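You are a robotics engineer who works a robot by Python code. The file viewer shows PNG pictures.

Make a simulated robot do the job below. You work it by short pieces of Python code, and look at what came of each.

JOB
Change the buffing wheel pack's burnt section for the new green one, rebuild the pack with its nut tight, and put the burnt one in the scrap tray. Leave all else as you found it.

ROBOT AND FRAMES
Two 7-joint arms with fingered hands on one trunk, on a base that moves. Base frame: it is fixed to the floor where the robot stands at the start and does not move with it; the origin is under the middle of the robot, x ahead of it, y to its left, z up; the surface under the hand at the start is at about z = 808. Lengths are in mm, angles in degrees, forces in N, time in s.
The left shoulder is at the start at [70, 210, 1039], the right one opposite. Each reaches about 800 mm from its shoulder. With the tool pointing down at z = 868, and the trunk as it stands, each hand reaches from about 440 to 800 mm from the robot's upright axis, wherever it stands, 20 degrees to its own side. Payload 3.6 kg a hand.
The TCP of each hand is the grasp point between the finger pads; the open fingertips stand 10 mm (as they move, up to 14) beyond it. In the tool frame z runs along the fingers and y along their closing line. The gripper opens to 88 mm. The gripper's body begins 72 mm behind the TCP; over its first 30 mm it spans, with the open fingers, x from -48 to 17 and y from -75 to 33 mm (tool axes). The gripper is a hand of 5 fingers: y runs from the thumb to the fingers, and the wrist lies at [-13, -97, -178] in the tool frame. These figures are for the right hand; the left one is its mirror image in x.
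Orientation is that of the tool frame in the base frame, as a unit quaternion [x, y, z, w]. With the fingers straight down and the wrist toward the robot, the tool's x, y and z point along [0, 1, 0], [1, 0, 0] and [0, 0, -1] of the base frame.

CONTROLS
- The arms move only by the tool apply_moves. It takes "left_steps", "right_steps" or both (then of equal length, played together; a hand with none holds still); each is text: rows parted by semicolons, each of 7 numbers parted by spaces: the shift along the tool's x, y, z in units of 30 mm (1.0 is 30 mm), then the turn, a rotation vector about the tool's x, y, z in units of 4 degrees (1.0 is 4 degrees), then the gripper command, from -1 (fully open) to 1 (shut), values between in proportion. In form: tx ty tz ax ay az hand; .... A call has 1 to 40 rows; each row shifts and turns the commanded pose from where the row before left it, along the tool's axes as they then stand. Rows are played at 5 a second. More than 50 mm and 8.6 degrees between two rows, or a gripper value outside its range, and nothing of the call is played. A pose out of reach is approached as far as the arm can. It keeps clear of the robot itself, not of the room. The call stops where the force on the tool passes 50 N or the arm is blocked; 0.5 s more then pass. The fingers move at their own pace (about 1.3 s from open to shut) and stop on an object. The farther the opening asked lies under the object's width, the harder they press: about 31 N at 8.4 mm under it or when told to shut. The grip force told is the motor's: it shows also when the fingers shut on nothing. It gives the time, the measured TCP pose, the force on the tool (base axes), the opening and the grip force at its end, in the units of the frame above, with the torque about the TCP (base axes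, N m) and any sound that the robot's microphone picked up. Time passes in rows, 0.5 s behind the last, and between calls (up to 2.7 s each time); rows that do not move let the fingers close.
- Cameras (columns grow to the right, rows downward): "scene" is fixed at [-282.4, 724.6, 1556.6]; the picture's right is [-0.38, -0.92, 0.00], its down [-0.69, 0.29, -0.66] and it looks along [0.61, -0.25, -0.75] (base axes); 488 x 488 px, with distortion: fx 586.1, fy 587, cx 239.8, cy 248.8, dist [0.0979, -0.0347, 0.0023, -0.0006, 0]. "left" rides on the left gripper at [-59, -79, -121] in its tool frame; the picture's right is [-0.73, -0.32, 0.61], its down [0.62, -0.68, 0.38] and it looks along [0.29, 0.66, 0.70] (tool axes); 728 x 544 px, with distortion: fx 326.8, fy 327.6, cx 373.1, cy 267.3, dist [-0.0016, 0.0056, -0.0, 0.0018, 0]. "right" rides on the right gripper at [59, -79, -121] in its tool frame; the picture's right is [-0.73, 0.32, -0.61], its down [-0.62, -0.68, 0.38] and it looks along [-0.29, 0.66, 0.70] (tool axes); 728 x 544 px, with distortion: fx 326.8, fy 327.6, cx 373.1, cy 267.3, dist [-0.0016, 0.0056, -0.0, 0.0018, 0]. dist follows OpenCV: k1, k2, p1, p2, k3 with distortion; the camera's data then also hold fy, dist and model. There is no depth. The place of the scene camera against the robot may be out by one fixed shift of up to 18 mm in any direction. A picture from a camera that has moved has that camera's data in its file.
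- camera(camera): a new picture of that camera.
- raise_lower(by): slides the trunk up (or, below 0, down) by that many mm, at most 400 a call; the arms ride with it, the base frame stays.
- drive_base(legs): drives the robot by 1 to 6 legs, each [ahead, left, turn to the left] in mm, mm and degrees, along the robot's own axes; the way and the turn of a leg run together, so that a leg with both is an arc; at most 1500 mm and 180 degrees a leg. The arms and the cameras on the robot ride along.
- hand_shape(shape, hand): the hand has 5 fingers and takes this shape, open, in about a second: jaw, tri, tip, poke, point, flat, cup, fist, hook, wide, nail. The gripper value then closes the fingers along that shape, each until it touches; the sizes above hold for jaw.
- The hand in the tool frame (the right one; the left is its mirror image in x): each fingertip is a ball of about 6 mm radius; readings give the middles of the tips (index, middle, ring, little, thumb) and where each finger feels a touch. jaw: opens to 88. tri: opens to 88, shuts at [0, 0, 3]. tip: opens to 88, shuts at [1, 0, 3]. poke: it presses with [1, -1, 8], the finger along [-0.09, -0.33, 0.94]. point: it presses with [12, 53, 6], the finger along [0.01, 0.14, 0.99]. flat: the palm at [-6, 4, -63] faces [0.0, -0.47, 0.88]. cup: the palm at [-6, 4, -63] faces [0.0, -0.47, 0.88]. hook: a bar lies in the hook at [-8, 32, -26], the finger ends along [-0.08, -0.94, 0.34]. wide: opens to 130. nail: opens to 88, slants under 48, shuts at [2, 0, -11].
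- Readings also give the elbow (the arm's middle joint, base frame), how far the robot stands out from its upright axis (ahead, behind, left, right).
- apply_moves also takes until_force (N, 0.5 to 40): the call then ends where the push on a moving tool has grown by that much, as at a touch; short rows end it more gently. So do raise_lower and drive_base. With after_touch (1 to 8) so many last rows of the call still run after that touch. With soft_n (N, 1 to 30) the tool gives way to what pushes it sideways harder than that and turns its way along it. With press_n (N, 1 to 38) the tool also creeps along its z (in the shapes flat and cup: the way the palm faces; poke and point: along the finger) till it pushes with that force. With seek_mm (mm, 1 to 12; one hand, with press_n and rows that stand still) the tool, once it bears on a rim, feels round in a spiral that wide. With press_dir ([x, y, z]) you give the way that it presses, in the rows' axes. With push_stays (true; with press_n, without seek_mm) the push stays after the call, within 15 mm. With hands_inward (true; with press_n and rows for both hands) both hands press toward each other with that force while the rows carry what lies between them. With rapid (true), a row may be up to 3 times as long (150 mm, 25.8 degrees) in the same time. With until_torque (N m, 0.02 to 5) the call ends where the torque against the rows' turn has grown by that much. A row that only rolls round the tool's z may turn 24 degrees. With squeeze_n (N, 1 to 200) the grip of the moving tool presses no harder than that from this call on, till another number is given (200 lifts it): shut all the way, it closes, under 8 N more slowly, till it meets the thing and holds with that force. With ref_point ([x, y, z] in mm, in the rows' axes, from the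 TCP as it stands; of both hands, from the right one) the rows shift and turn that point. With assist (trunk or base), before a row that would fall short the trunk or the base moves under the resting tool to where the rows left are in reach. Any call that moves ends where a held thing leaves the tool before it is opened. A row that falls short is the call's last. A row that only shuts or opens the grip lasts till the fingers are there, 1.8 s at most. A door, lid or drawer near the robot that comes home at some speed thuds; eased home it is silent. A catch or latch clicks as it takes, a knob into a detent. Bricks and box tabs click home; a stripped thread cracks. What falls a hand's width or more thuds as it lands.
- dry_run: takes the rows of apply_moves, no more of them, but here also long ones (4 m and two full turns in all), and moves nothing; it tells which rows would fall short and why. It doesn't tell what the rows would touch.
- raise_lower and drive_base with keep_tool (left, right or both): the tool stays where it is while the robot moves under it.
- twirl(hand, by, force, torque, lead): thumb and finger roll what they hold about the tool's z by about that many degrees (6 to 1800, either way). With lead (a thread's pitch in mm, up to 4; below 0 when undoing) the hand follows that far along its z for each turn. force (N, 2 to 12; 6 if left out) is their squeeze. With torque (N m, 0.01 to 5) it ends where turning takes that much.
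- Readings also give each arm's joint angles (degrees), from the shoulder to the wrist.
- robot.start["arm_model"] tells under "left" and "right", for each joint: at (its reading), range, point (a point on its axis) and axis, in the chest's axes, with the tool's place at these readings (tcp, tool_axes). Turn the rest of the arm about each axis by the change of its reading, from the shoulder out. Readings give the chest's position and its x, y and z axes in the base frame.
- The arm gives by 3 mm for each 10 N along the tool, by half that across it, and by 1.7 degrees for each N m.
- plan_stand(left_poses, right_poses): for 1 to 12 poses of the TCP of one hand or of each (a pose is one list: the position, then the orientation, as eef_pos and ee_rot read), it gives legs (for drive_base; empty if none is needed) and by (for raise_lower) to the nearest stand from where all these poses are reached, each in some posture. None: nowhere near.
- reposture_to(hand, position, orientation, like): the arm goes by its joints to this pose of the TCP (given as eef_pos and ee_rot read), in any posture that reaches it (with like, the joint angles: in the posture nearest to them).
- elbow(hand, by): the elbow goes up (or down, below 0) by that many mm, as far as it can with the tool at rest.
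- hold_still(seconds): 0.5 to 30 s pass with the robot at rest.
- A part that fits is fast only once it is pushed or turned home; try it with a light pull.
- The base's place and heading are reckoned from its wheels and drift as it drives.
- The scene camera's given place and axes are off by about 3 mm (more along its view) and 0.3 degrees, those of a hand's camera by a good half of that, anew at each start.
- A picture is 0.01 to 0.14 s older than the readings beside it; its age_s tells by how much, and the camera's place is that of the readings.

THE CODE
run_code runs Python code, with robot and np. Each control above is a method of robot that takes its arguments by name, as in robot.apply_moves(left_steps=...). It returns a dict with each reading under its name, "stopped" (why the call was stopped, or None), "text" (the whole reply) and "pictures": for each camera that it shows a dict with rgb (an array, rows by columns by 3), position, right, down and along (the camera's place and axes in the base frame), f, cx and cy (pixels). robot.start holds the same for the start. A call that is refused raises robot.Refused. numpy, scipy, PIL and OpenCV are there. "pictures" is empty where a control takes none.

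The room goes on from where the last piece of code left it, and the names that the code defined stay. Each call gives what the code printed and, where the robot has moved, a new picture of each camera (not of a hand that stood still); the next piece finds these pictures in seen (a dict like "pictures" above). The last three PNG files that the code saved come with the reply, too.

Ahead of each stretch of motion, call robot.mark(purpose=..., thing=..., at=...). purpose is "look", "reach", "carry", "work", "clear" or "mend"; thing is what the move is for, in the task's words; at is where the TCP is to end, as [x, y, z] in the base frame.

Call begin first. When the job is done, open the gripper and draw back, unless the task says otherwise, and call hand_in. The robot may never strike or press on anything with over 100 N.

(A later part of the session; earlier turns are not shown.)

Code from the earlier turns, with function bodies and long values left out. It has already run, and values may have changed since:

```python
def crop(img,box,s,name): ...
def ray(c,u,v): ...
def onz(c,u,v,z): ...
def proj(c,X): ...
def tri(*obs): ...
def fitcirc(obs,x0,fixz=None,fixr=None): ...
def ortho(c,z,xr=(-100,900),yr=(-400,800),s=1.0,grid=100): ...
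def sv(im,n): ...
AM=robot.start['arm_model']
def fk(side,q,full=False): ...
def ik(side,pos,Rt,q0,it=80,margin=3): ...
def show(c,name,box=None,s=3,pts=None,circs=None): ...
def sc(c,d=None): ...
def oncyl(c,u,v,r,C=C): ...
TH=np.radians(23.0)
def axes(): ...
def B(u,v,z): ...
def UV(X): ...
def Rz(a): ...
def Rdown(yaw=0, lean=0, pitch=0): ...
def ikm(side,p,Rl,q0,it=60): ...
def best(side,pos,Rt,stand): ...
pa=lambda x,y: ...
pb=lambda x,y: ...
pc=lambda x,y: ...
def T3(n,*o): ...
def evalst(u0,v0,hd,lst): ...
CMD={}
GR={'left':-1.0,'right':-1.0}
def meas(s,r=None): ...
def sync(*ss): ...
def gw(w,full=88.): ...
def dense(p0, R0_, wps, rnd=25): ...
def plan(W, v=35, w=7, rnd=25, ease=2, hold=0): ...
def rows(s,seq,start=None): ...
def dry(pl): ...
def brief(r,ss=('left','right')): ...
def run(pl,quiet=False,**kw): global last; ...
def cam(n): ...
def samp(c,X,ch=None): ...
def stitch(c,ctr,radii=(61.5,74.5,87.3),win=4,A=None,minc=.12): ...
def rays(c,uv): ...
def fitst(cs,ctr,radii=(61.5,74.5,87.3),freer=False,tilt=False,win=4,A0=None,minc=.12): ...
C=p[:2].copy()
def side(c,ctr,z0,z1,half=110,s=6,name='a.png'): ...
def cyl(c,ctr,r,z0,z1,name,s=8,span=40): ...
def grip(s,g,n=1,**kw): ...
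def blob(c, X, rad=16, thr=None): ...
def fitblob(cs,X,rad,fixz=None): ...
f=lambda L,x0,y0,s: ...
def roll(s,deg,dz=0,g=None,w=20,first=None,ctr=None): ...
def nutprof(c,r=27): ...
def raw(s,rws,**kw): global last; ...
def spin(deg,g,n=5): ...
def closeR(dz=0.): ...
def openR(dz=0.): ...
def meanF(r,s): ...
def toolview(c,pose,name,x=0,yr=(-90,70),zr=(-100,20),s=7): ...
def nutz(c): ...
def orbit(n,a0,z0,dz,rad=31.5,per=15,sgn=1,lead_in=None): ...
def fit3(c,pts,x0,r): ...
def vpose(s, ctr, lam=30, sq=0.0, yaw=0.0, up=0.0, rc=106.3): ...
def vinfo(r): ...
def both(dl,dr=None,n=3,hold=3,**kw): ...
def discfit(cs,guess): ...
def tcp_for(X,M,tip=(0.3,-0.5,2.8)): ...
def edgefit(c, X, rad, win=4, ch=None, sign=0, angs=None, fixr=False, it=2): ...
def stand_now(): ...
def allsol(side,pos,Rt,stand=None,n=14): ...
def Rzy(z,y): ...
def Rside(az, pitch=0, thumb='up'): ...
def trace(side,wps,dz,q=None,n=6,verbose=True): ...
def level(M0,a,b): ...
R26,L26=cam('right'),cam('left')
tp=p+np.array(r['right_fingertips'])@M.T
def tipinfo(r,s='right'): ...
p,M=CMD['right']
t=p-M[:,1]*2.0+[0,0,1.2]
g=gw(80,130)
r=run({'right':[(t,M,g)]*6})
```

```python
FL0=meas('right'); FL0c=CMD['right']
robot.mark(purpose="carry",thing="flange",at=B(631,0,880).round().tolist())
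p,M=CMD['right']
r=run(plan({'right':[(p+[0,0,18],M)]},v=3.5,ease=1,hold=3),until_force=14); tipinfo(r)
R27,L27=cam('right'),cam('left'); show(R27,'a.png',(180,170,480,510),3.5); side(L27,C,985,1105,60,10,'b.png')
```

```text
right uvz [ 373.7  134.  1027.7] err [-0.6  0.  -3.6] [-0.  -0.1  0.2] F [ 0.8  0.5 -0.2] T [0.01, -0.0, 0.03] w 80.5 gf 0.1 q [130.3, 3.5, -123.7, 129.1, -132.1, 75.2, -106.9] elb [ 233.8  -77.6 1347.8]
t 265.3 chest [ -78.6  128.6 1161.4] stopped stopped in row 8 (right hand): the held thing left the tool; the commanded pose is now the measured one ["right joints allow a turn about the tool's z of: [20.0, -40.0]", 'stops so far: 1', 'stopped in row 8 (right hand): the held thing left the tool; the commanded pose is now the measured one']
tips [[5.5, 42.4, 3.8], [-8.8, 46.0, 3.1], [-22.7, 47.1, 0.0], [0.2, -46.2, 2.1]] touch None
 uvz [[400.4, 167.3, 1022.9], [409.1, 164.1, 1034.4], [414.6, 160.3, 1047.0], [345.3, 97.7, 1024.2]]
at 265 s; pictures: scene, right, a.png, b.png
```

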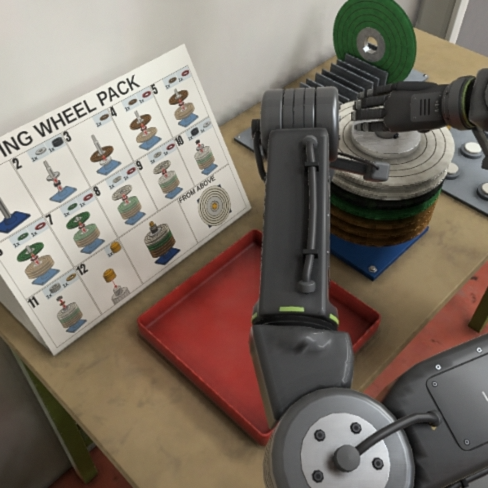

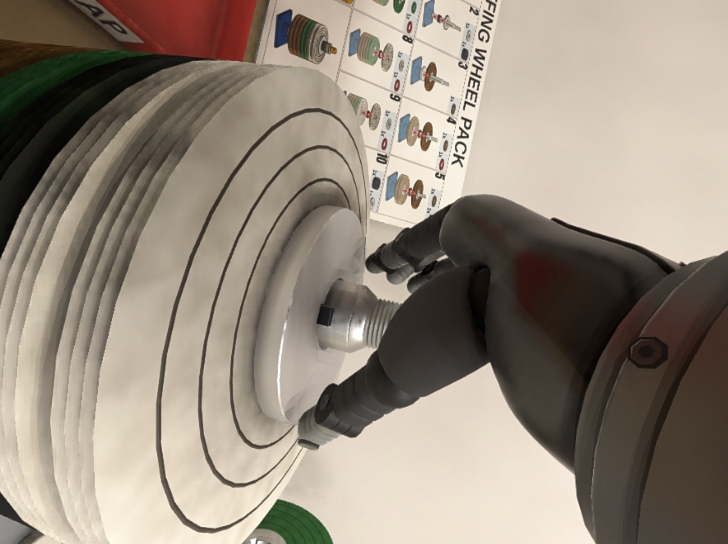

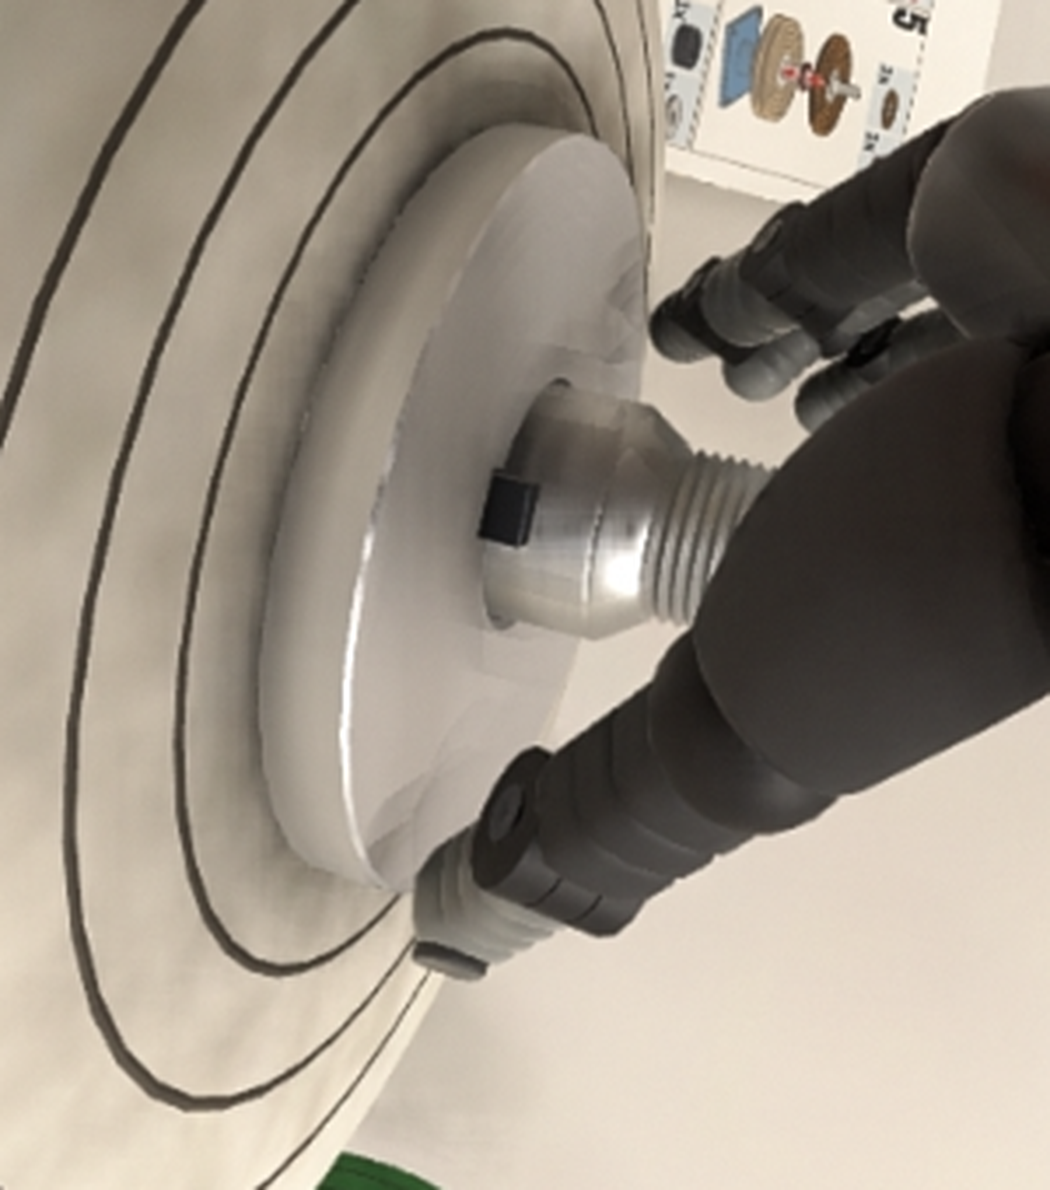

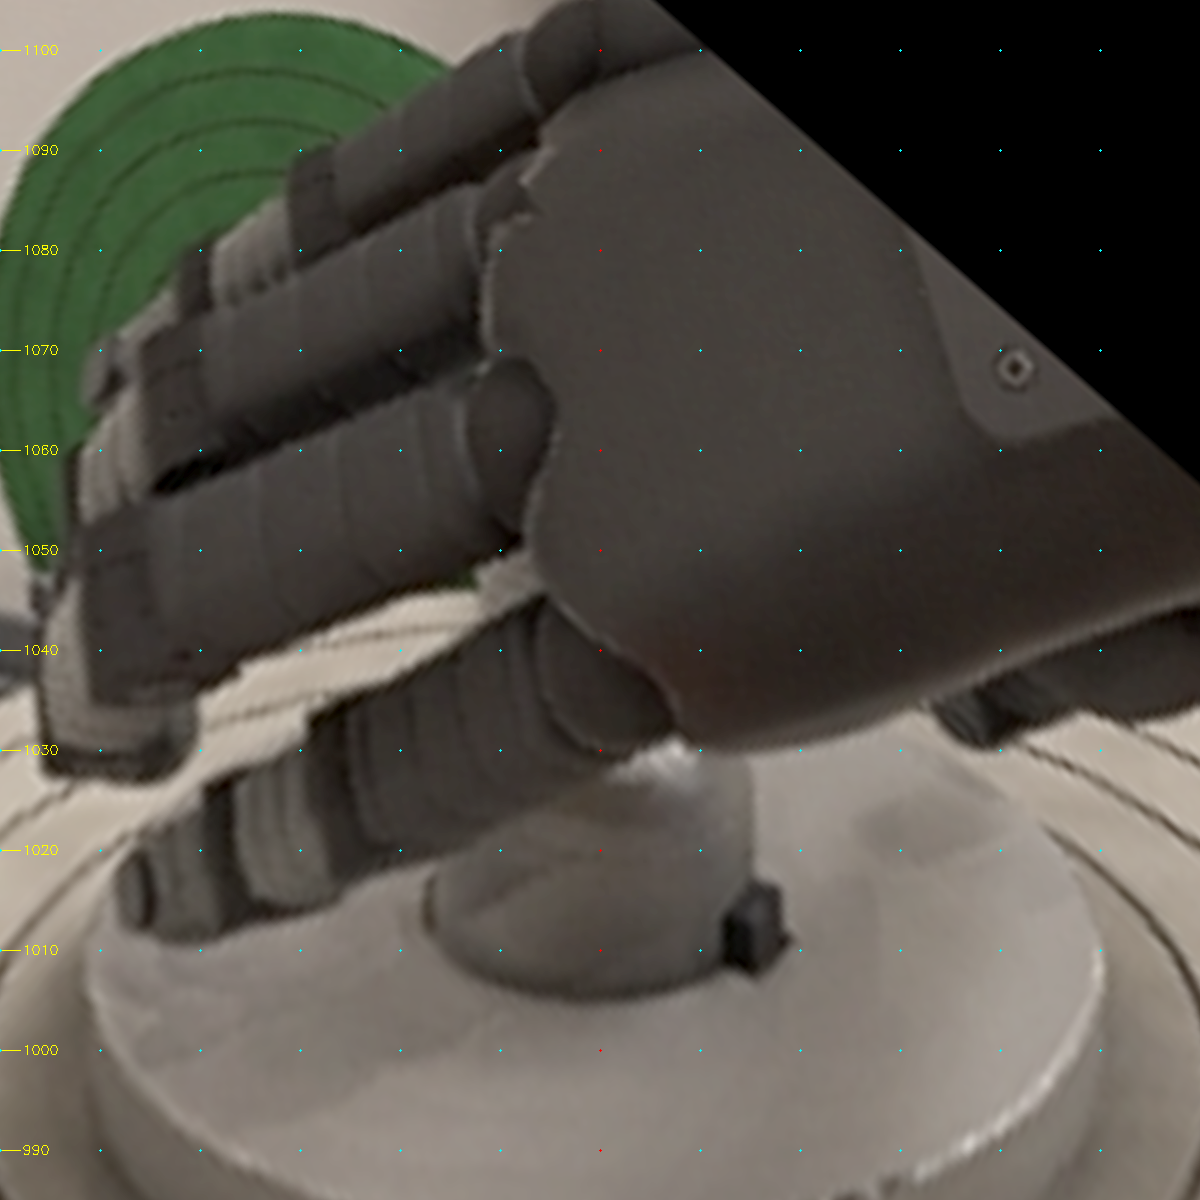

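```python
robot.mark(purpose="mend",thing="flange",at=B(373.5,134,1009.5).round().tolist())
sync('right'); p,M=CMD['right']; GR['right']=gw(80,130)
go=gw(104,130); t=B(373.6,134.0,1009.6)
seq=[(p+[0,0,.02],M,go),(p,M,go),(p+(t-p)*.3,M,go),(p+(t-p)*.6,M,go),(t+[0,0,2.5],M,go),(t+[0,0,1.2],M,go)]+[(t+[0,0,.4],M,gw(79,130))]+[(t,M,gw(79,130))]*6
r=run({'right':seq}); tipinfo(r)
for k in range(2):
    r=robot.hold_still(seconds=0.5); last=r; print(r['right_grip_force'],UV(r['right_wrist_force']),meanF(r,'right'),r.get('right_touch'))
```

```text
right uvz [ 371.6  134.9 1010.9] err [-2.   0.9  1.3] [ 0.1  0.1 -0. ] F [-3.5  0.7  7.4] T [-0.05, 0.11, -0.01] w 86.0 gf 25.9 q [127.9, 1.9, -125.1, 128.8, -134.4, 76.2, -104.9] elb [ 242.4  -70.2 1336.2]
t 269.9 chest [ -80.7  127.8 1162.1] stopped None ['left_mean force: [-0.05, 0.16, 0.09]', 'right_mean force: [-2.83, -1.05, 7.32]', 'right_touch: [[6.4, 51.6, -6.8], [-6.8, 50.8, 10.0], -, -, [-3.6, -45.9, -1.0]]', "right joints allow a turn about the tool's z of: [20.0, -40.0]", 'stops so far: 1']
tips [[4.7, 54.2, -0.1], [-9.7, 47.7, 2.6], [-22.7, 41.5, 0.5], [-4.6, -47.7, 2.1]] touch [[6.4, 51.6, -6.8], [-6.8, 50.8, 10.0], None, None, [-3.6, -45.9, -1.0]]
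 uvz [[403.9, 178.7, 1009.7], [408.2, 166.1, 1018.6], [409.2, 156.6, 1029.6], [344.5, 95.3, 1011.0]]
25.4 [-4.1  0.1  9.7] [-3.1  0.4  8.8] [[6.1, 51.5, -7.3], [-7.3, 51.6, 9.3], None, None, [-3.5, -46.1, -0.9]]
26.3 [-2.9  0.1  8.7] [-3.4 -0.1  9.1] [[5.0, 52.2, -7.2], [-7.3, 51.2, 9.8], None, None, [-4.5, -45.5, -1.1]]
at 271 s; pictures: scene, right
```

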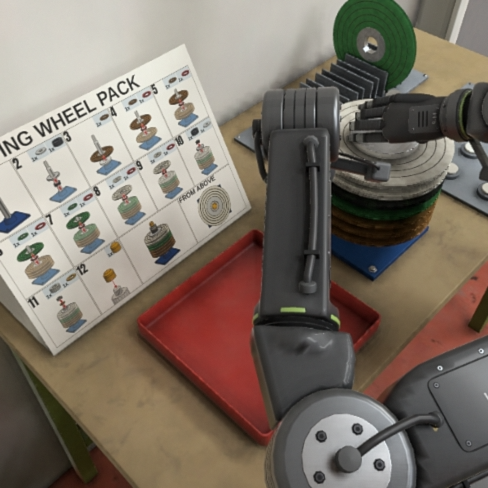

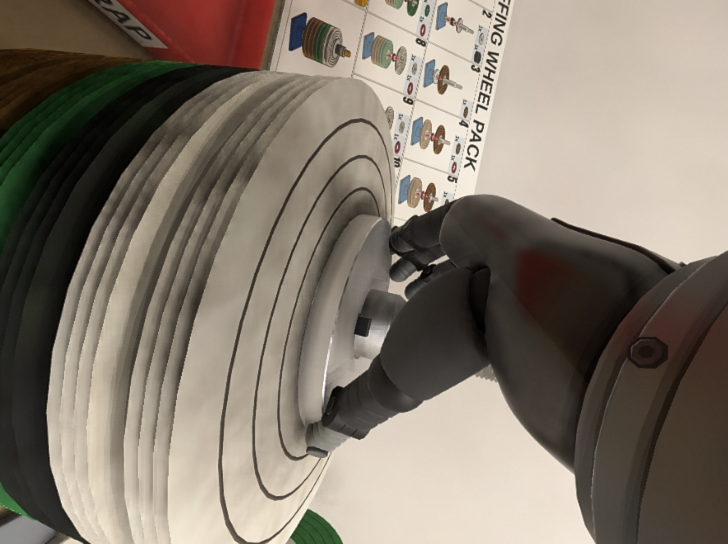

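```python
FL0=meas('right'); FL0c=CMD['right']
robot.mark(purpose="carry",thing="flange",at=B(631,0,880).round().tolist())
p,M=CMD['right']
r=run(plan({'right':[(p+B(-1,0,12),M)]},v=2.5,ease=0,hold=3),until_force=25); tipinfo(r)
R27,L27=cam('right'),cam('left'); show(R27,'a.png',(180,170,480,510),3.5)
```

```text
right uvz [ 372.4  134.5 1020.9] err [-0.2  0.5 -0.7] [ 0.1 -0.1 -0.1] F [1.1 1.4 0.9] T [-0.01, 0.04, -0.03] w 79.2 gf 2.2 q [129.4, 2.8, -124.1, 129.3, -132.9, 75.9, -105.9] elb [ 237.6  -74.5 1346. ]
t 273.2 chest [ -79.1  129.1 1161.5] stopped None ['left_mean force: [0.04, -0.1, -0.13]', 'right_mean force: [0.79, 0.96, 1.01]', 'right_touch: [[7.9, 50.3, 5.9], -, -, -, [2.6, -44.2, 7.0]]', "right joints allow a turn about the tool's z of: [20.0, -40.0]", 'stops so far: 1']
tips [[5.2, 46.1, 3.7], [-9.3, 41.7, 4.4], [-23.2, 39.8, -0.3], [-1.4, -41.1, 4.2]] touch [[7.9, 50.3, 5.9], None, None, None, [2.6, -44.2, 7.0]]
 uvz [[401.6, 170.4, 1016.6], [406.1, 160.4, 1027.0], [408.6, 155.0, 1040.6], [349.3, 100.4, 1017.4]]
at 273 s; pictures: scene, right, a.png
```

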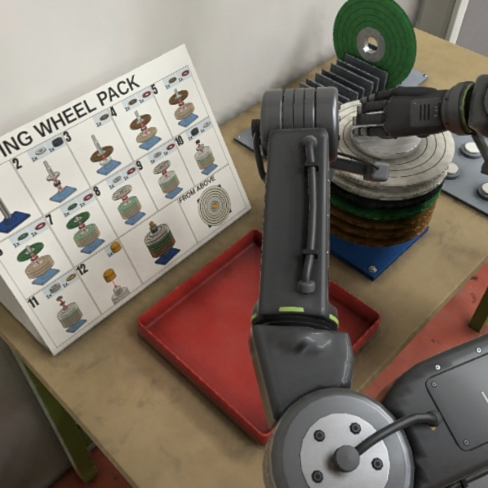

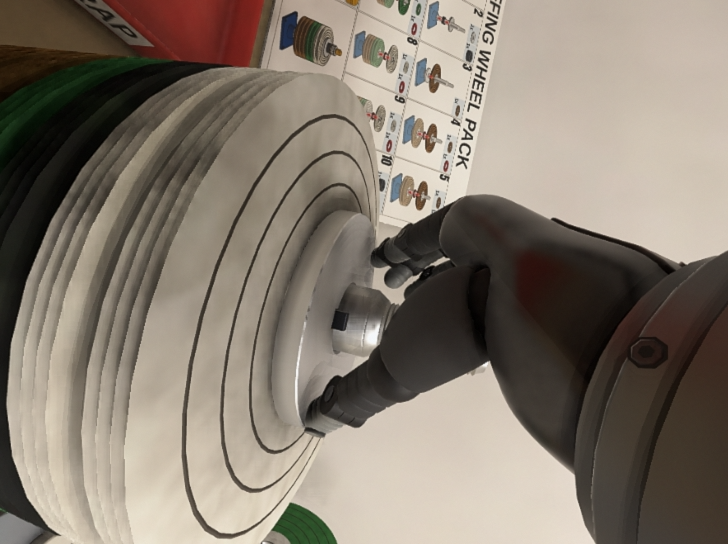

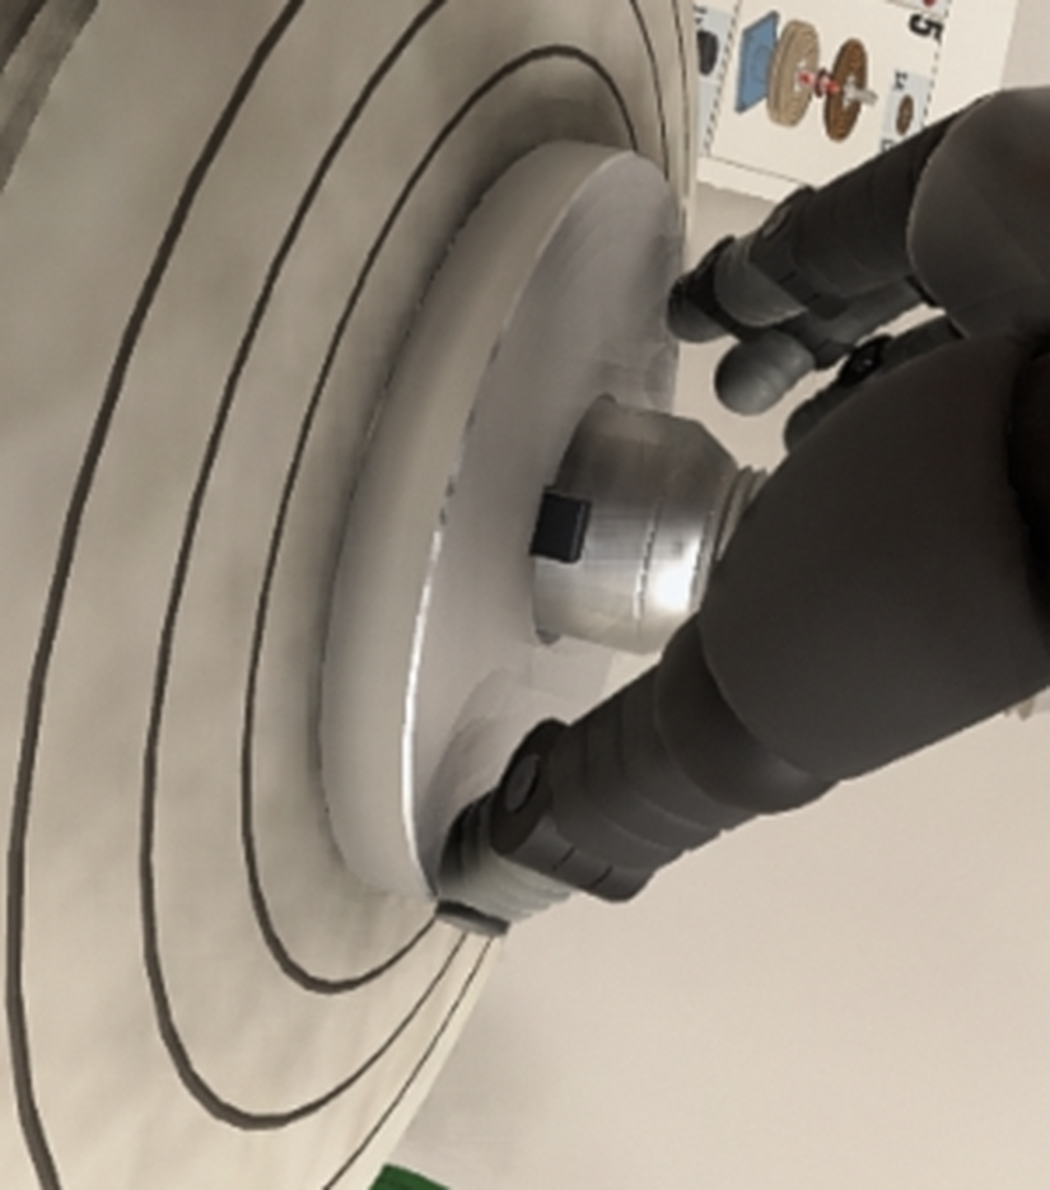

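```python
robot.mark(purpose="mend",thing="flange",at=B(385,60,1100).round().tolist())
sync('right'); p,M=CMD['right']; GR['right']=gw(79,130)
r=run(plan({'right':[(p+[0,0,85],M,gw(100,130),25)]},ease=1),quiet=True); sync('right')
r=robot.hand_shape(shape='hook',hand='left'); last=r; brief(r); print(r['left_fingertips'])
Lh,Rh,Sh=cam('left'),cam('right'),cam('scene')
sv(Lh['rgb'],'a.png'); toolview(Lh,meas('left'),'b.png',x=0)
```

```text
left uvz [ 340.   341.5 1043.7] err [0.8 1.4 0.3] [0. 0. 0.] F [ 0.3  0.1 -0.5] T [0.02, 0.01, 0.01] w 39.9 gf 0.1 q [68.4, 73.2, -53.4, 124.2, 101.0, -69.9, -11.0] elb [  99.1  622.9 1137.2]
right uvz [ 369.9  133.4 1107.7] err [0. 0. 0.] [-0.1 -0.3  0.1] F [-0.6 -0.6  0.4] T [0.01, 0.02, -0.04] w 97.3 gf 0.0 q [139.9, 9.9, -116.2, 128.2, -119.4, 71.4, -118.6] elb [ 195.4 -110.3 1386.5]
t 276.3 chest [ -79.4  128.7 1161.5] stopped None ['stops so far: 1']
[[-6.4, 29.0, -11.1], [8.9, 33.3, -6.7], [24.0, 29.1, -12.8], [40.8, 20.9, -24.1], [-41.2, 40.9, -35.2]]
at 276 s; pictures: scene, right, left, a.png, b.png
```

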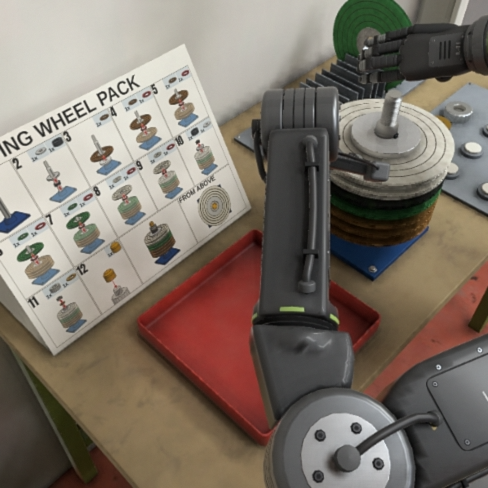

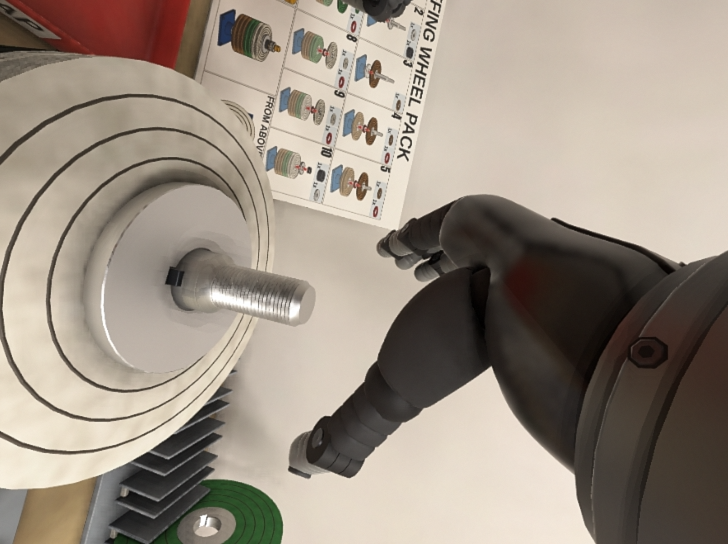

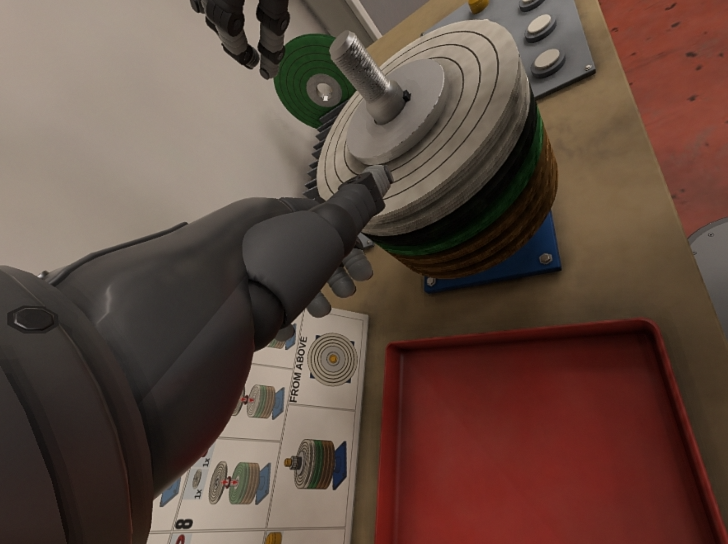

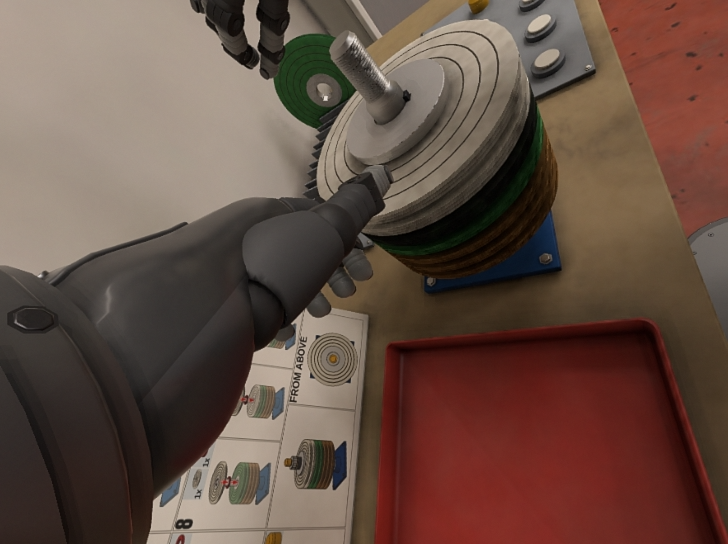

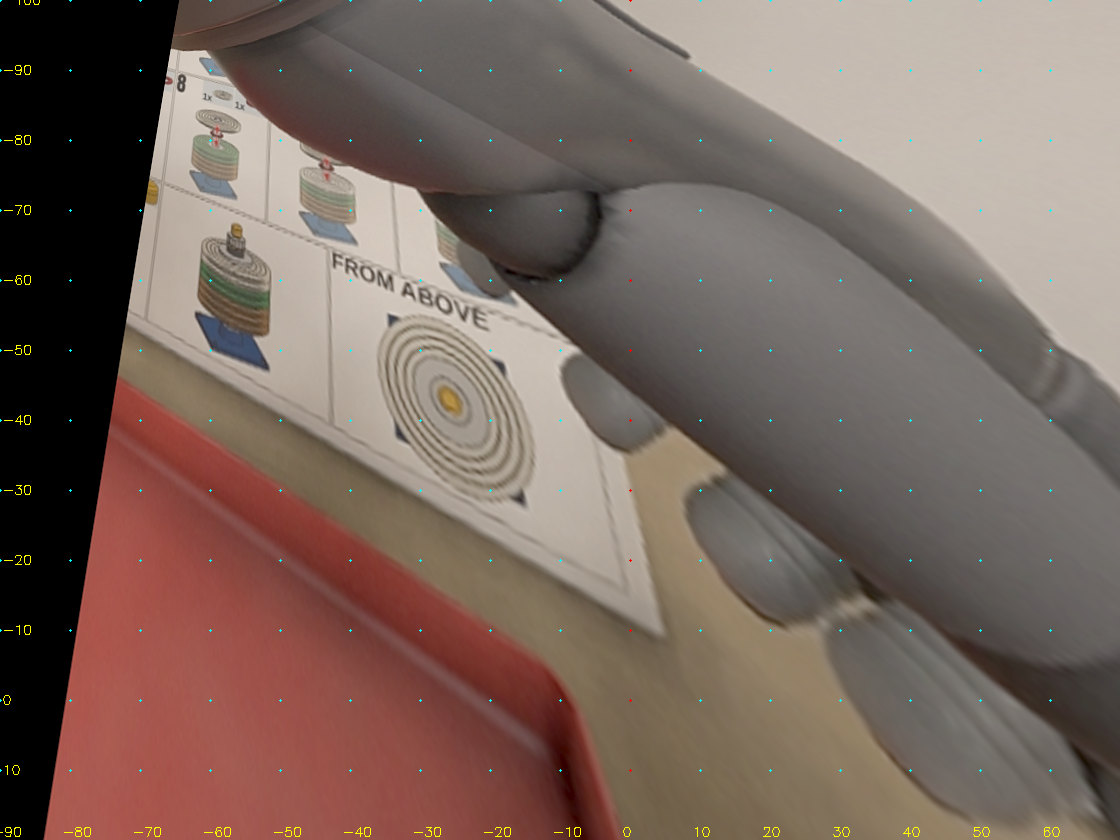

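```python
import inspect
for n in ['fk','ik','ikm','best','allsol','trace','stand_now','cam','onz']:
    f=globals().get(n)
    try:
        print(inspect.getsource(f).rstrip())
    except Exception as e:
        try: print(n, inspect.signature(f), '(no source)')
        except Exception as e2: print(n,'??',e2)
cs_=cam('scene'); cl_=cam('left'); cr_=cam('right')
show(cs_,'a.png',s=2.4); show(cl_,'b.png',s=1.6); show(cr_,'c.png',s=1.6)
```

```text
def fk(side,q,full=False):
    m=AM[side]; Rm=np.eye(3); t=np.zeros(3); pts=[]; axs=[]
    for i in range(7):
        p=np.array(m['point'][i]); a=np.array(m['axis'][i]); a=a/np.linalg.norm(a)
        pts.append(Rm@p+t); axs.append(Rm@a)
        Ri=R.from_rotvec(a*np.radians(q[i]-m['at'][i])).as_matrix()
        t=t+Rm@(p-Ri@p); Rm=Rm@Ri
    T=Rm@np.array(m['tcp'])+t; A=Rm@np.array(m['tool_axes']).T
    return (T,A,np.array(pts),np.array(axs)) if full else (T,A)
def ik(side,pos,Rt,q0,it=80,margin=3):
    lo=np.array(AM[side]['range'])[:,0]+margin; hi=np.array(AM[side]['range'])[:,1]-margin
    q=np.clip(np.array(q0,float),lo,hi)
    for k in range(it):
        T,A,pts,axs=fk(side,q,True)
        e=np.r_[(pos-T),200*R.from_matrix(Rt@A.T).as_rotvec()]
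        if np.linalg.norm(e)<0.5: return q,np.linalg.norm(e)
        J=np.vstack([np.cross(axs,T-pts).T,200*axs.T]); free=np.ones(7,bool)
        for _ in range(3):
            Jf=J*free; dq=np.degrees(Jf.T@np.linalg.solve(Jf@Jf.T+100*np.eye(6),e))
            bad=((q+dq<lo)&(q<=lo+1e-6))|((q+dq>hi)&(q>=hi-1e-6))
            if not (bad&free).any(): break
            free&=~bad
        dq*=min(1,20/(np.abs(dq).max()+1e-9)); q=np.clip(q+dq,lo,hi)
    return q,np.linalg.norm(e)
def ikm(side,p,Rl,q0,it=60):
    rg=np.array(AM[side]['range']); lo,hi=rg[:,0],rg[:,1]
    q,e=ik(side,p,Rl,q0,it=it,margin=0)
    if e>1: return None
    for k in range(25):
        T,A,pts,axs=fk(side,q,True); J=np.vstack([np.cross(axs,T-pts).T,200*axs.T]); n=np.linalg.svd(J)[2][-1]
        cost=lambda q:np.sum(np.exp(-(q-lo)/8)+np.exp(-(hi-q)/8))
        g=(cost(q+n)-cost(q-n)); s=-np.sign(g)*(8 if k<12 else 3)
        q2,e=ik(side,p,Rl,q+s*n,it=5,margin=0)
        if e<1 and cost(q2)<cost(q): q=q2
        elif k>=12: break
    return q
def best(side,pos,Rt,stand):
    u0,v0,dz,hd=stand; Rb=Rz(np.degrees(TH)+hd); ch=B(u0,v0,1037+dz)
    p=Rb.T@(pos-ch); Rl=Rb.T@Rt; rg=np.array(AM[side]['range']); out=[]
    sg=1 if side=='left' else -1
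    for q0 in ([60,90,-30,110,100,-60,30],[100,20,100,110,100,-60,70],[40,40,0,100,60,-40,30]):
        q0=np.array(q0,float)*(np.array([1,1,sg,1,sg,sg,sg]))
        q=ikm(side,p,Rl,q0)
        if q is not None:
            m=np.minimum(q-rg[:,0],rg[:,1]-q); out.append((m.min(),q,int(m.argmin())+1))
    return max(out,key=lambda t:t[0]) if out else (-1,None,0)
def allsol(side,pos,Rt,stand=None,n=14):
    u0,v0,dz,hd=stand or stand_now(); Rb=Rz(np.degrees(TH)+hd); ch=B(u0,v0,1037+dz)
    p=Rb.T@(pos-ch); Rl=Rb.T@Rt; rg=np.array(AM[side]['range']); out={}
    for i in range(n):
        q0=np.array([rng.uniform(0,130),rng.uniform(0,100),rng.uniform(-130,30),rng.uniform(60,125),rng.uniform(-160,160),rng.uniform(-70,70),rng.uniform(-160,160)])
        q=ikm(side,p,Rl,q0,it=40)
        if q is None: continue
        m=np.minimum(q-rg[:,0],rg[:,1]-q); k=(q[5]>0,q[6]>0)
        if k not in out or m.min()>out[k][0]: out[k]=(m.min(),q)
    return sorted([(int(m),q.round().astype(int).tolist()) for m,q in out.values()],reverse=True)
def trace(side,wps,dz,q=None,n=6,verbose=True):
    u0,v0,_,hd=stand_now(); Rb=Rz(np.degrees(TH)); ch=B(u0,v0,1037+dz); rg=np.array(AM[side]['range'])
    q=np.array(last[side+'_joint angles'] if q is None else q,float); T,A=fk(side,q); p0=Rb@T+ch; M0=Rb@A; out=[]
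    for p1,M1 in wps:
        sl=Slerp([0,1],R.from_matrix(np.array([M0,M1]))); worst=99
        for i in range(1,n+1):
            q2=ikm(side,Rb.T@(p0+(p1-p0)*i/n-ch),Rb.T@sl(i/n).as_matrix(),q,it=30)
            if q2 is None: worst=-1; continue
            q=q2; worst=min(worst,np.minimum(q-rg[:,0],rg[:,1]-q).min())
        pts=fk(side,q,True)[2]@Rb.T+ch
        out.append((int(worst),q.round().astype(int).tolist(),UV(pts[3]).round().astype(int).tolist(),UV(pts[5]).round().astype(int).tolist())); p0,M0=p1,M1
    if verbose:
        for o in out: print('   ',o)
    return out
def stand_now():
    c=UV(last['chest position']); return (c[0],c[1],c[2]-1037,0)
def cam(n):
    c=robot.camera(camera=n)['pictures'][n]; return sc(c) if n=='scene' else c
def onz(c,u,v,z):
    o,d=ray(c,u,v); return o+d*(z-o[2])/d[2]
at 276 s; pictures: a.png, b.png, c.png
```

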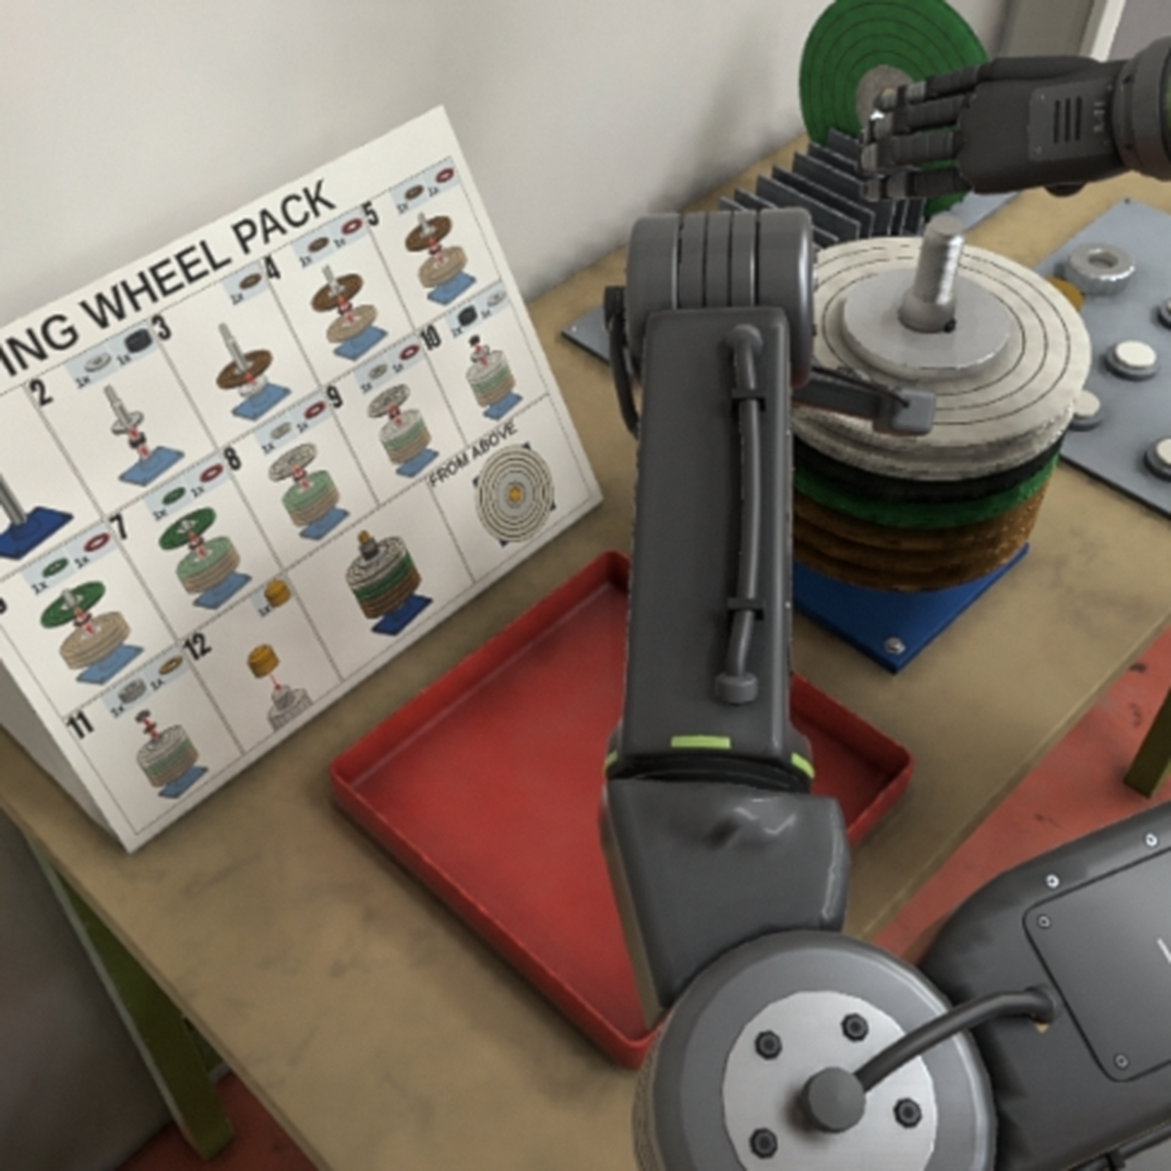

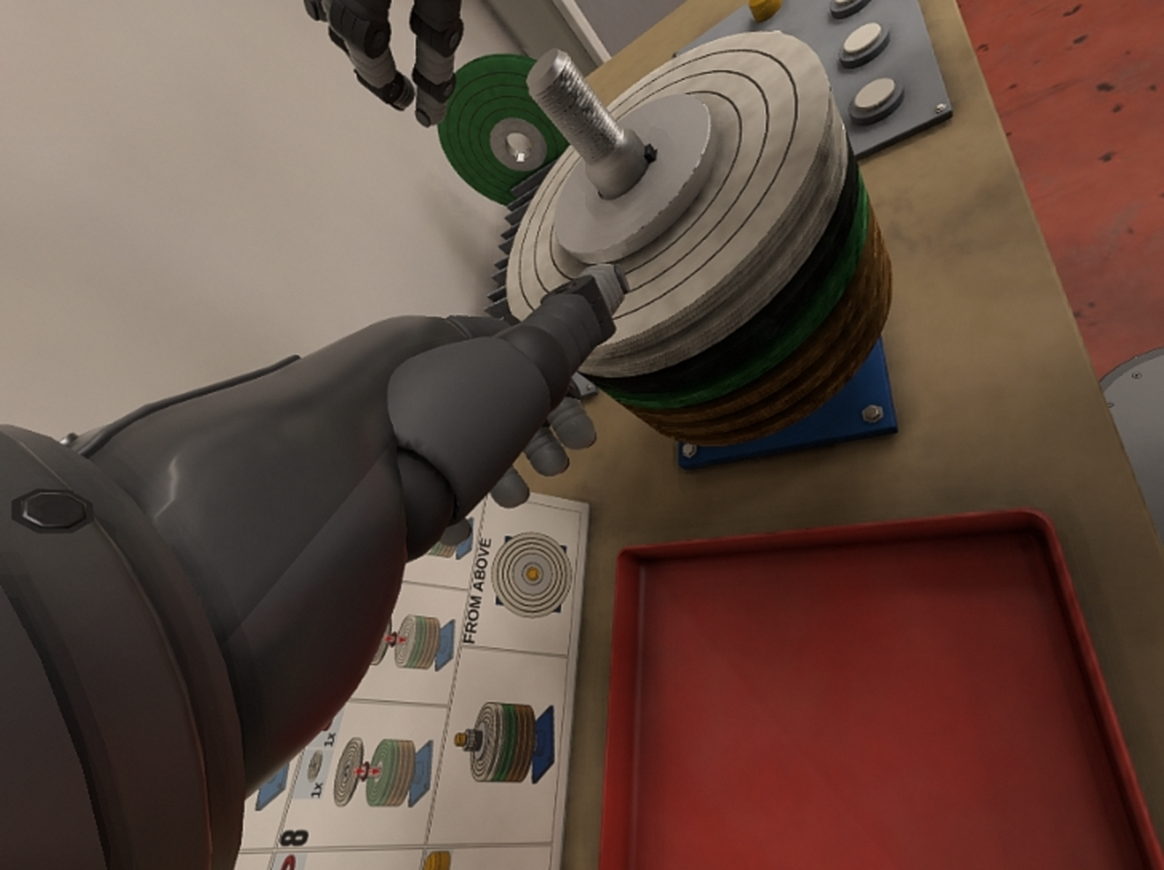

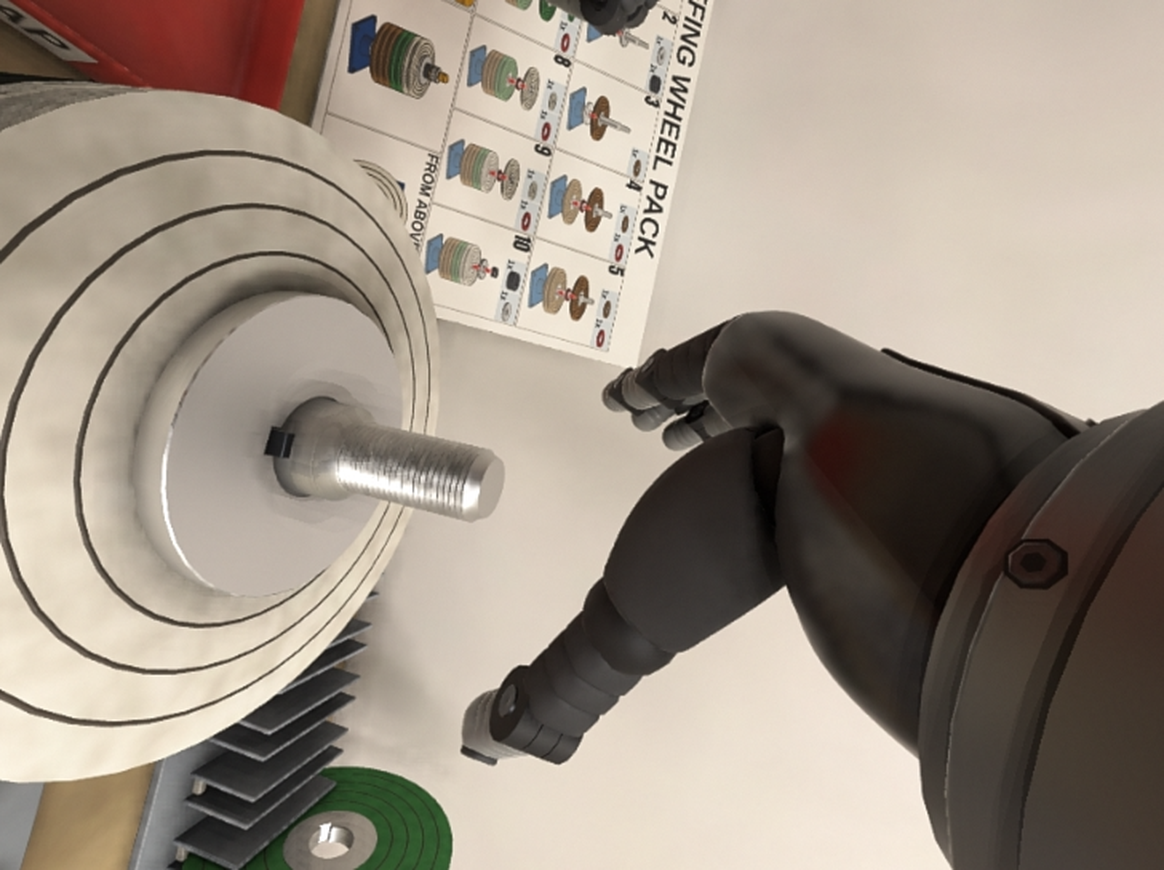

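```python
print(AM['right']); print(last['left_joint angles'],last['right_joint angles'],stand_now())
T,A,pts,axs=fk('right',last['right_joint angles'],True); print(pts.round(), T.round())
U0,V0=372.8,136.5
def sidepose(ctr,az,pitch,r=104.5,tip=(-9,28,3),s='right',dyaw=0):
    M,n=Rside(az,pitch); M=Rz(dyaw)@M
    t=np.array(tip,float)*([1,1,1] if s=='right' else [-1,1,1])
    return np.array(ctr)-n*r-M@t, M
print(UV(Rside(90,30)[1]),UV(Rside(90,30)[0].T))
st=stand_now()
for nm,ctr in (('spindle',B(U0,V0,967)),('up',B(U0,V0,1090)),('P2',B(431,-171,830))):
  for dz in (0,125,250):
    for pitch in (15,30,45):
        o=[]
        for s,az in (('left',-90),('right',90)):
            p,M=sidepose(ctr,az,pitch,s=s); o.append(allsol(s,p,M,(st[0],st[1],dz,0),n=6)[:1])
        print(nm,dz,pitch,o)
```

```text
{'at': [117.93, 17.97, -110.72, 114.99, -108.51, 72.86, -78.56], 'range': [[-66.0, 170.0], [-23.0, 147.0], [-147.0, 147.0], [2.0, 144.0], [-164.0, 164.0], [-81.0, 81.0], [-172.0, 172.0]], 'point': [[68.2, -143.8, 0.1], [68.2, -211.7, 0.0], [145.5, -240.2, 41.1], [338.0, -280.6, 131.9], [367.9, -190.5, 109.1], [373.2, -4.9, 40.2], [406.4, -4.8, -3.6]], 'axis': [[0.0, -1.0, -0.0014], [0.4699, 0.0012, -0.8827], [0.8397, -0.3091, 0.4465], [-0.3432, 0.3353, 0.8774], [0.0269, 0.9372, -0.3476], [-0.7814, -0.1972, -0.5921], [0.6037, 0.0014, -0.7972]], 'slides': [False, False, False, False, False, False, False], 'tcp': [470.5, 8.0, -137.3], 'tool_axes': [[0.0, 1.0, 0.0017], [1.0, 0.0, 0.0024], [0.0024, 0.0017, -1.0]]}
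[68.4, 73.2, -53.4, 124.2, 101.0, -69.9, -11.0] [139.9, 9.9, -116.2, 128.2, -119.4, 71.4, -118.6] (np.float64(-79.44039828606861), np.float64(128.66834544731967), np.float64(124.5), 0)
[[  68. -144.    0.]
 [  68. -212.    0.]
 [ 127. -228.   69.]
 [ 275. -239.  227.]
 [ 293. -152.  185.]
 [ 284.    6.   67.]
 [ 331.   11.   41.]] [447.   3. -52.]
[0. 1. 0.] [[ 1.  -0.   0. ]
 [-0.  -0.5 -0.9]
 [ 0.   0.9 -0.5]]
spindle 0 15 [[(20, [126, 57, -117, 109, -43, 61, -51])], [(22, [125, 54, -116, 109, -43, 59, -49])]]
spindle 0 30 [[(15, [135, 46, -125, 107, -45, 65, -44])], [(16, [134, 43, -123, 107, -45, 64, -42])]]
spindle 0 45 [[(11, [142, 33, -131, 105, -45, 70, -41])], [(12, [141, 31, -130, 104, -44, 69, -39])]]
spindle 125 15 [[(29, [102, 59, -110, 112, 122, -51, 128])], [(31, [101, 57, -109, 112, -60, 50, -49])]]
spindle 125 30 [[(25, [114, 50, -119, 113, 115, -56, 141])], [(26, [114, 47, -119, 112, 115, -55, 144])]]
spindle 125 45 [[(20, [122, 38, -127, 111, 114, -61, 150])], [(19, [121, 36, -124, 111, -67, 61, -28])]]
spindle 250 15 [[(37, [78, 56, -103, 104, 111, -44, 122])], [(38, [79, 54, -104, 105, 109, -42, 125])]]
spindle 250 30 [[(31, [89, 50, -112, 108, -83, 50, -38])], [(31, [89, 47, -112, 108, -84, 49, -35])]]
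spindle 250 45 [[(23, [98, 39, -120, 108, -88, 57, -24])], [(24, [99, 36, -121, 107, -87, 56, -22])]]
up 0 15 [[(9, [-33, 134, 51, 96, -23, 71, -56])], [(10, [143, 46, -122, 97, -26, 70, -51])]]
up 0 30 [[(3, [151, 36, -132, 93, -26, 78, -53])], [(4, [150, 34, -130, 92, -26, 77, -51])]]
up 0 45 [[(0, [159, 20, -144, 89, 159, -81, 122])], [(0, [158, 19, -142, 88, 159, -81, 124])]]
up 125 15 [[(20, [125, 57, -117, 109, -43, 60, -51])], [(22, [124, 54, -116, 109, -43, 59, -48])]]
up 125 30 [[(15, [134, 46, -124, 108, 134, -66, 136])], [(16, [134, 44, -123, 107, 134, -64, 138])]]
up 125 45 [[(11, [141, 34, -130, 105, 134, -70, 140])], [(12, [141, 31, -130, 104, 135, -69, 141])]]
up 250 15 [[(29, [102, 59, -110, 112, -58, 51, -52])], [(31, [101, 57, -109, 112, 120, -50, 131])]]
up 250 30 [[(24, [112, 51, -118, 113, -66, 57, -39])], [(26, [114, 47, -120, 112, 115, -54, 143])]]
up 250 45 [[(20, [122, 38, -127, 111, 113, -61, 150])], [(19, [122, 34, -127, 111, 115, -59, 151])]]
P2 0 15 [[(27, [92, 5, -100, 74, -67, 46, -30])], [(0, [114, 58, -145, 57, 158, -81, 68])]]
P2 0 30 [[(17, [100, -6, -108, 64, -61, 57, -28])], [(12, [-51, 130, 14, 70, -22, 68, -108])]]
P2 0 45 [[(4, [103, -19, -113, 48, -58, 72, -30])], [(16, [-47, 130, 19, 80, 134, -64, 91])]]
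P2 125 15 [[(24, [76, 1, -102, 65, 106, -40, 142])], [(4, [85, 54, -126, 44, -24, 77, -121])]]
P2 125 30 [[(15, [82, -8, -106, 57, 103, -53, 150])], [(14, [92, 60, -122, 63, -49, 66, -102])]]
P2 125 45 [[(2, [82, -20, -106, 40, 100, -69, 149])], [(17, [96, 61, -122, 75, 109, -64, 97])]]
P2 250 15 [[(13, [57, -9, -91, 35, -77, 42, -62])], []]
P2 250 30 [[(4, [60, -19, -92, 26, 88, -52, 129])], [(19, [68, 47, -115, 38, -40, 62, -117])]]
P2 250 45 [[], [(27, [72, 52, -112, 58, -70, 54, -91])]]
at 276 s; pictures: none, as the robot has not moved
```

```python
def hand_spheres(s,fy=28,hook=False):
    L=[('wrist',(-13,-97,-178),45),('cuff',(-13,-64,-134),42),('palm',(-15,-35,-100),36),('cam',(59,-79,-121),24),('camarm',(35,-72,-126),16)]
    L+=[('knuckle',(x,12,-70),17) for x in (3,-15,-32)]
    if hook: L+=[('mid',(x,52,z),9) for x in (6,-9,-24,-40) for z in (-40,-18)]+[('thumb',(41,41,-35),8),('thumb',(36,10,-55),12)]
    else: L+=[('mid',(x,fy+6,-30),9) for x in (5,-9,-23)]+[('little',(-36,fy,-15),7),('thumb',(0,-fy,2),7),('thumb',(3,-fy-8,-35),12)]
    m=np.array([1,1,1] if s=='right' else [-1,1,1])
    return [(n,np.array(p,float)*m,r) for n,p,r in L]
def dbox(X,lo,hi): return np.linalg.norm(np.maximum(np.maximum(np.array(lo)-X,X-np.array(hi)),0))
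def dcyl(X,c,r,z0,z1): return np.hypot(max(np.hypot(X[0]-c[0],X[1]-c[1])-r,0),max(z0-X[2],X[2]-z1,0))
def dsheet(X):
    a=np.array([545,802.]);b=np.array([676,1080.]); p=X[[0,2]]; t=np.clip((p-a)@(b-a)/((b-a)@(b-a)),0,1); return np.hypot(np.linalg.norm(p-a-t*(b-a)),max(245-X[1],0))
PACKTOP=963; GREENIN=True
def obst(X):
    o={'wall':745-X[0],'bench':X[2]-802 if X[0]>185 else np.hypot(185-X[0],max(X[2]-802,0)),'pack':dcyl(X,(U0,V0),100,802,PACKTOP),'spindle':dcyl(X,(U0,V0),16,802,1079),'sheet':dsheet(X),
       'rack':dbox(X,(577,-220,802),(686,50,870)),'pegs':dbox(X,(235,-370,802),(465,-55,817)),
       'tray':min(dbox(X,(227,292,802),(486,296,832)),dbox(X,(227,545,802),(486,549,832)),dbox(X,(227,292,802),(231,549,832)),dbox(X,(482,292,802),(486,549,832)))}
    if GREENIN: o['green']=np.hypot(max(np.hypot(X[0]-630,X[2]-911)-100,0),max(abs(X[1]+208)-6,0))
    return o
def clear(s,p,M,q=None,stand=None,k=3,**kw):
    S=[(n,UV(p+M@x),r) for n,x,r in hand_spheres(s,**kw)]
    if q is not None:
        u0,v0,dz,hd=stand or stand_now(); Rb=Rz(np.degrees(TH)+hd); pts=UV(fk(s,np.array(q,float),True)[2]@Rb.T+B(u0,v0,1037+dz))
        S+=[('fore',pts[5]+(pts[3]-pts[5])*t,50) for t in np.linspace(.15,1,8)]+[('upper',pts[3]+(pts[1]-pts[3])*t,60) for t in (.25,.5)]
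    o={}
    for n,X,r in S:
        for kx,d in obst(X).items():
            if kx not in o or d-r<o[kx][0]: o[kx]=(d-r,n)
    return [(kx,n,int(d)) for kx,(d,n) in sorted(o.items(),key=lambda t:t[1][0])[:k]]
def test(ctr,azs,pitch,dz,dy=(0,0),r=88,tip=(-9,28,3),**kw):
    for s,az,d in zip(('left','right'),azs,dy):
        p,M=sidepose(ctr,az,pitch,r=r,s=s,dyaw=d,tip=tip); sd=(st[0],st[1],dz,0); a=allsol(s,p,M,sd,n=6)
        print('  ',s,a[:1],clear(s,p,M,a[0][1],sd,**kw) if a else None)
for dz in (0,60,125):
  for pitch in (20,30):
    print('rack pedestal',dz,pitch); test(B(612,13,880),(-90,90),pitch,dz)
for dz in (0,60):
    print('rack diag',dz); test(B(597,0,860),(-115,62),25,dz,dy=(22,12))
for dz in (60,125):
    print('P2 hook',dz); test(B(431,-171,828),(-75,105),50,dz,tip=(-9,33,-7),hook=True)
```

```text
rack pedestal 0 20
   left [] None
   right [] None
rack pedestal 0 30
   left [] None
   right [] None
rack pedestal 60 20
   left [] None
   right [] None
rack pedestal 60 30
   left [] None
   right [] None
rack pedestal 125 20
   left [] None
   right [] None
rack pedestal 125 30
   left [] None
   right [] None
rack diag 0
   left [] None
   right [(16, [107, 38, -121, 62, -43, 64, -64])] [('rack', 'mid', 7), ('green', 'cuff', 14), ('bench', 'mid', 57)]
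rack diag 60
   left [] None
   right [(20, [98, 38, -116, 61, -48, 60, -65])] [('rack', 'mid', 7), ('green', 'cuff', 14), ('bench', 'mid', 57)]
P2 hook 60
   left [] None
   right [(12, [108, 54, -129, 78, 109, -69, 91])] [('pegs', 'mid', -1), ('bench', 'mid', 13), ('green', 'cam', 15)]
P2 hook 125
   left [] None
   right [(17, [95, 54, -122, 74, 105, -64, 90])] [('pegs', 'mid', -1), ('bench', 'mid', 13), ('green', 'cam', 15)]
at 276 s; pictures: none, as the robot has not moved
```

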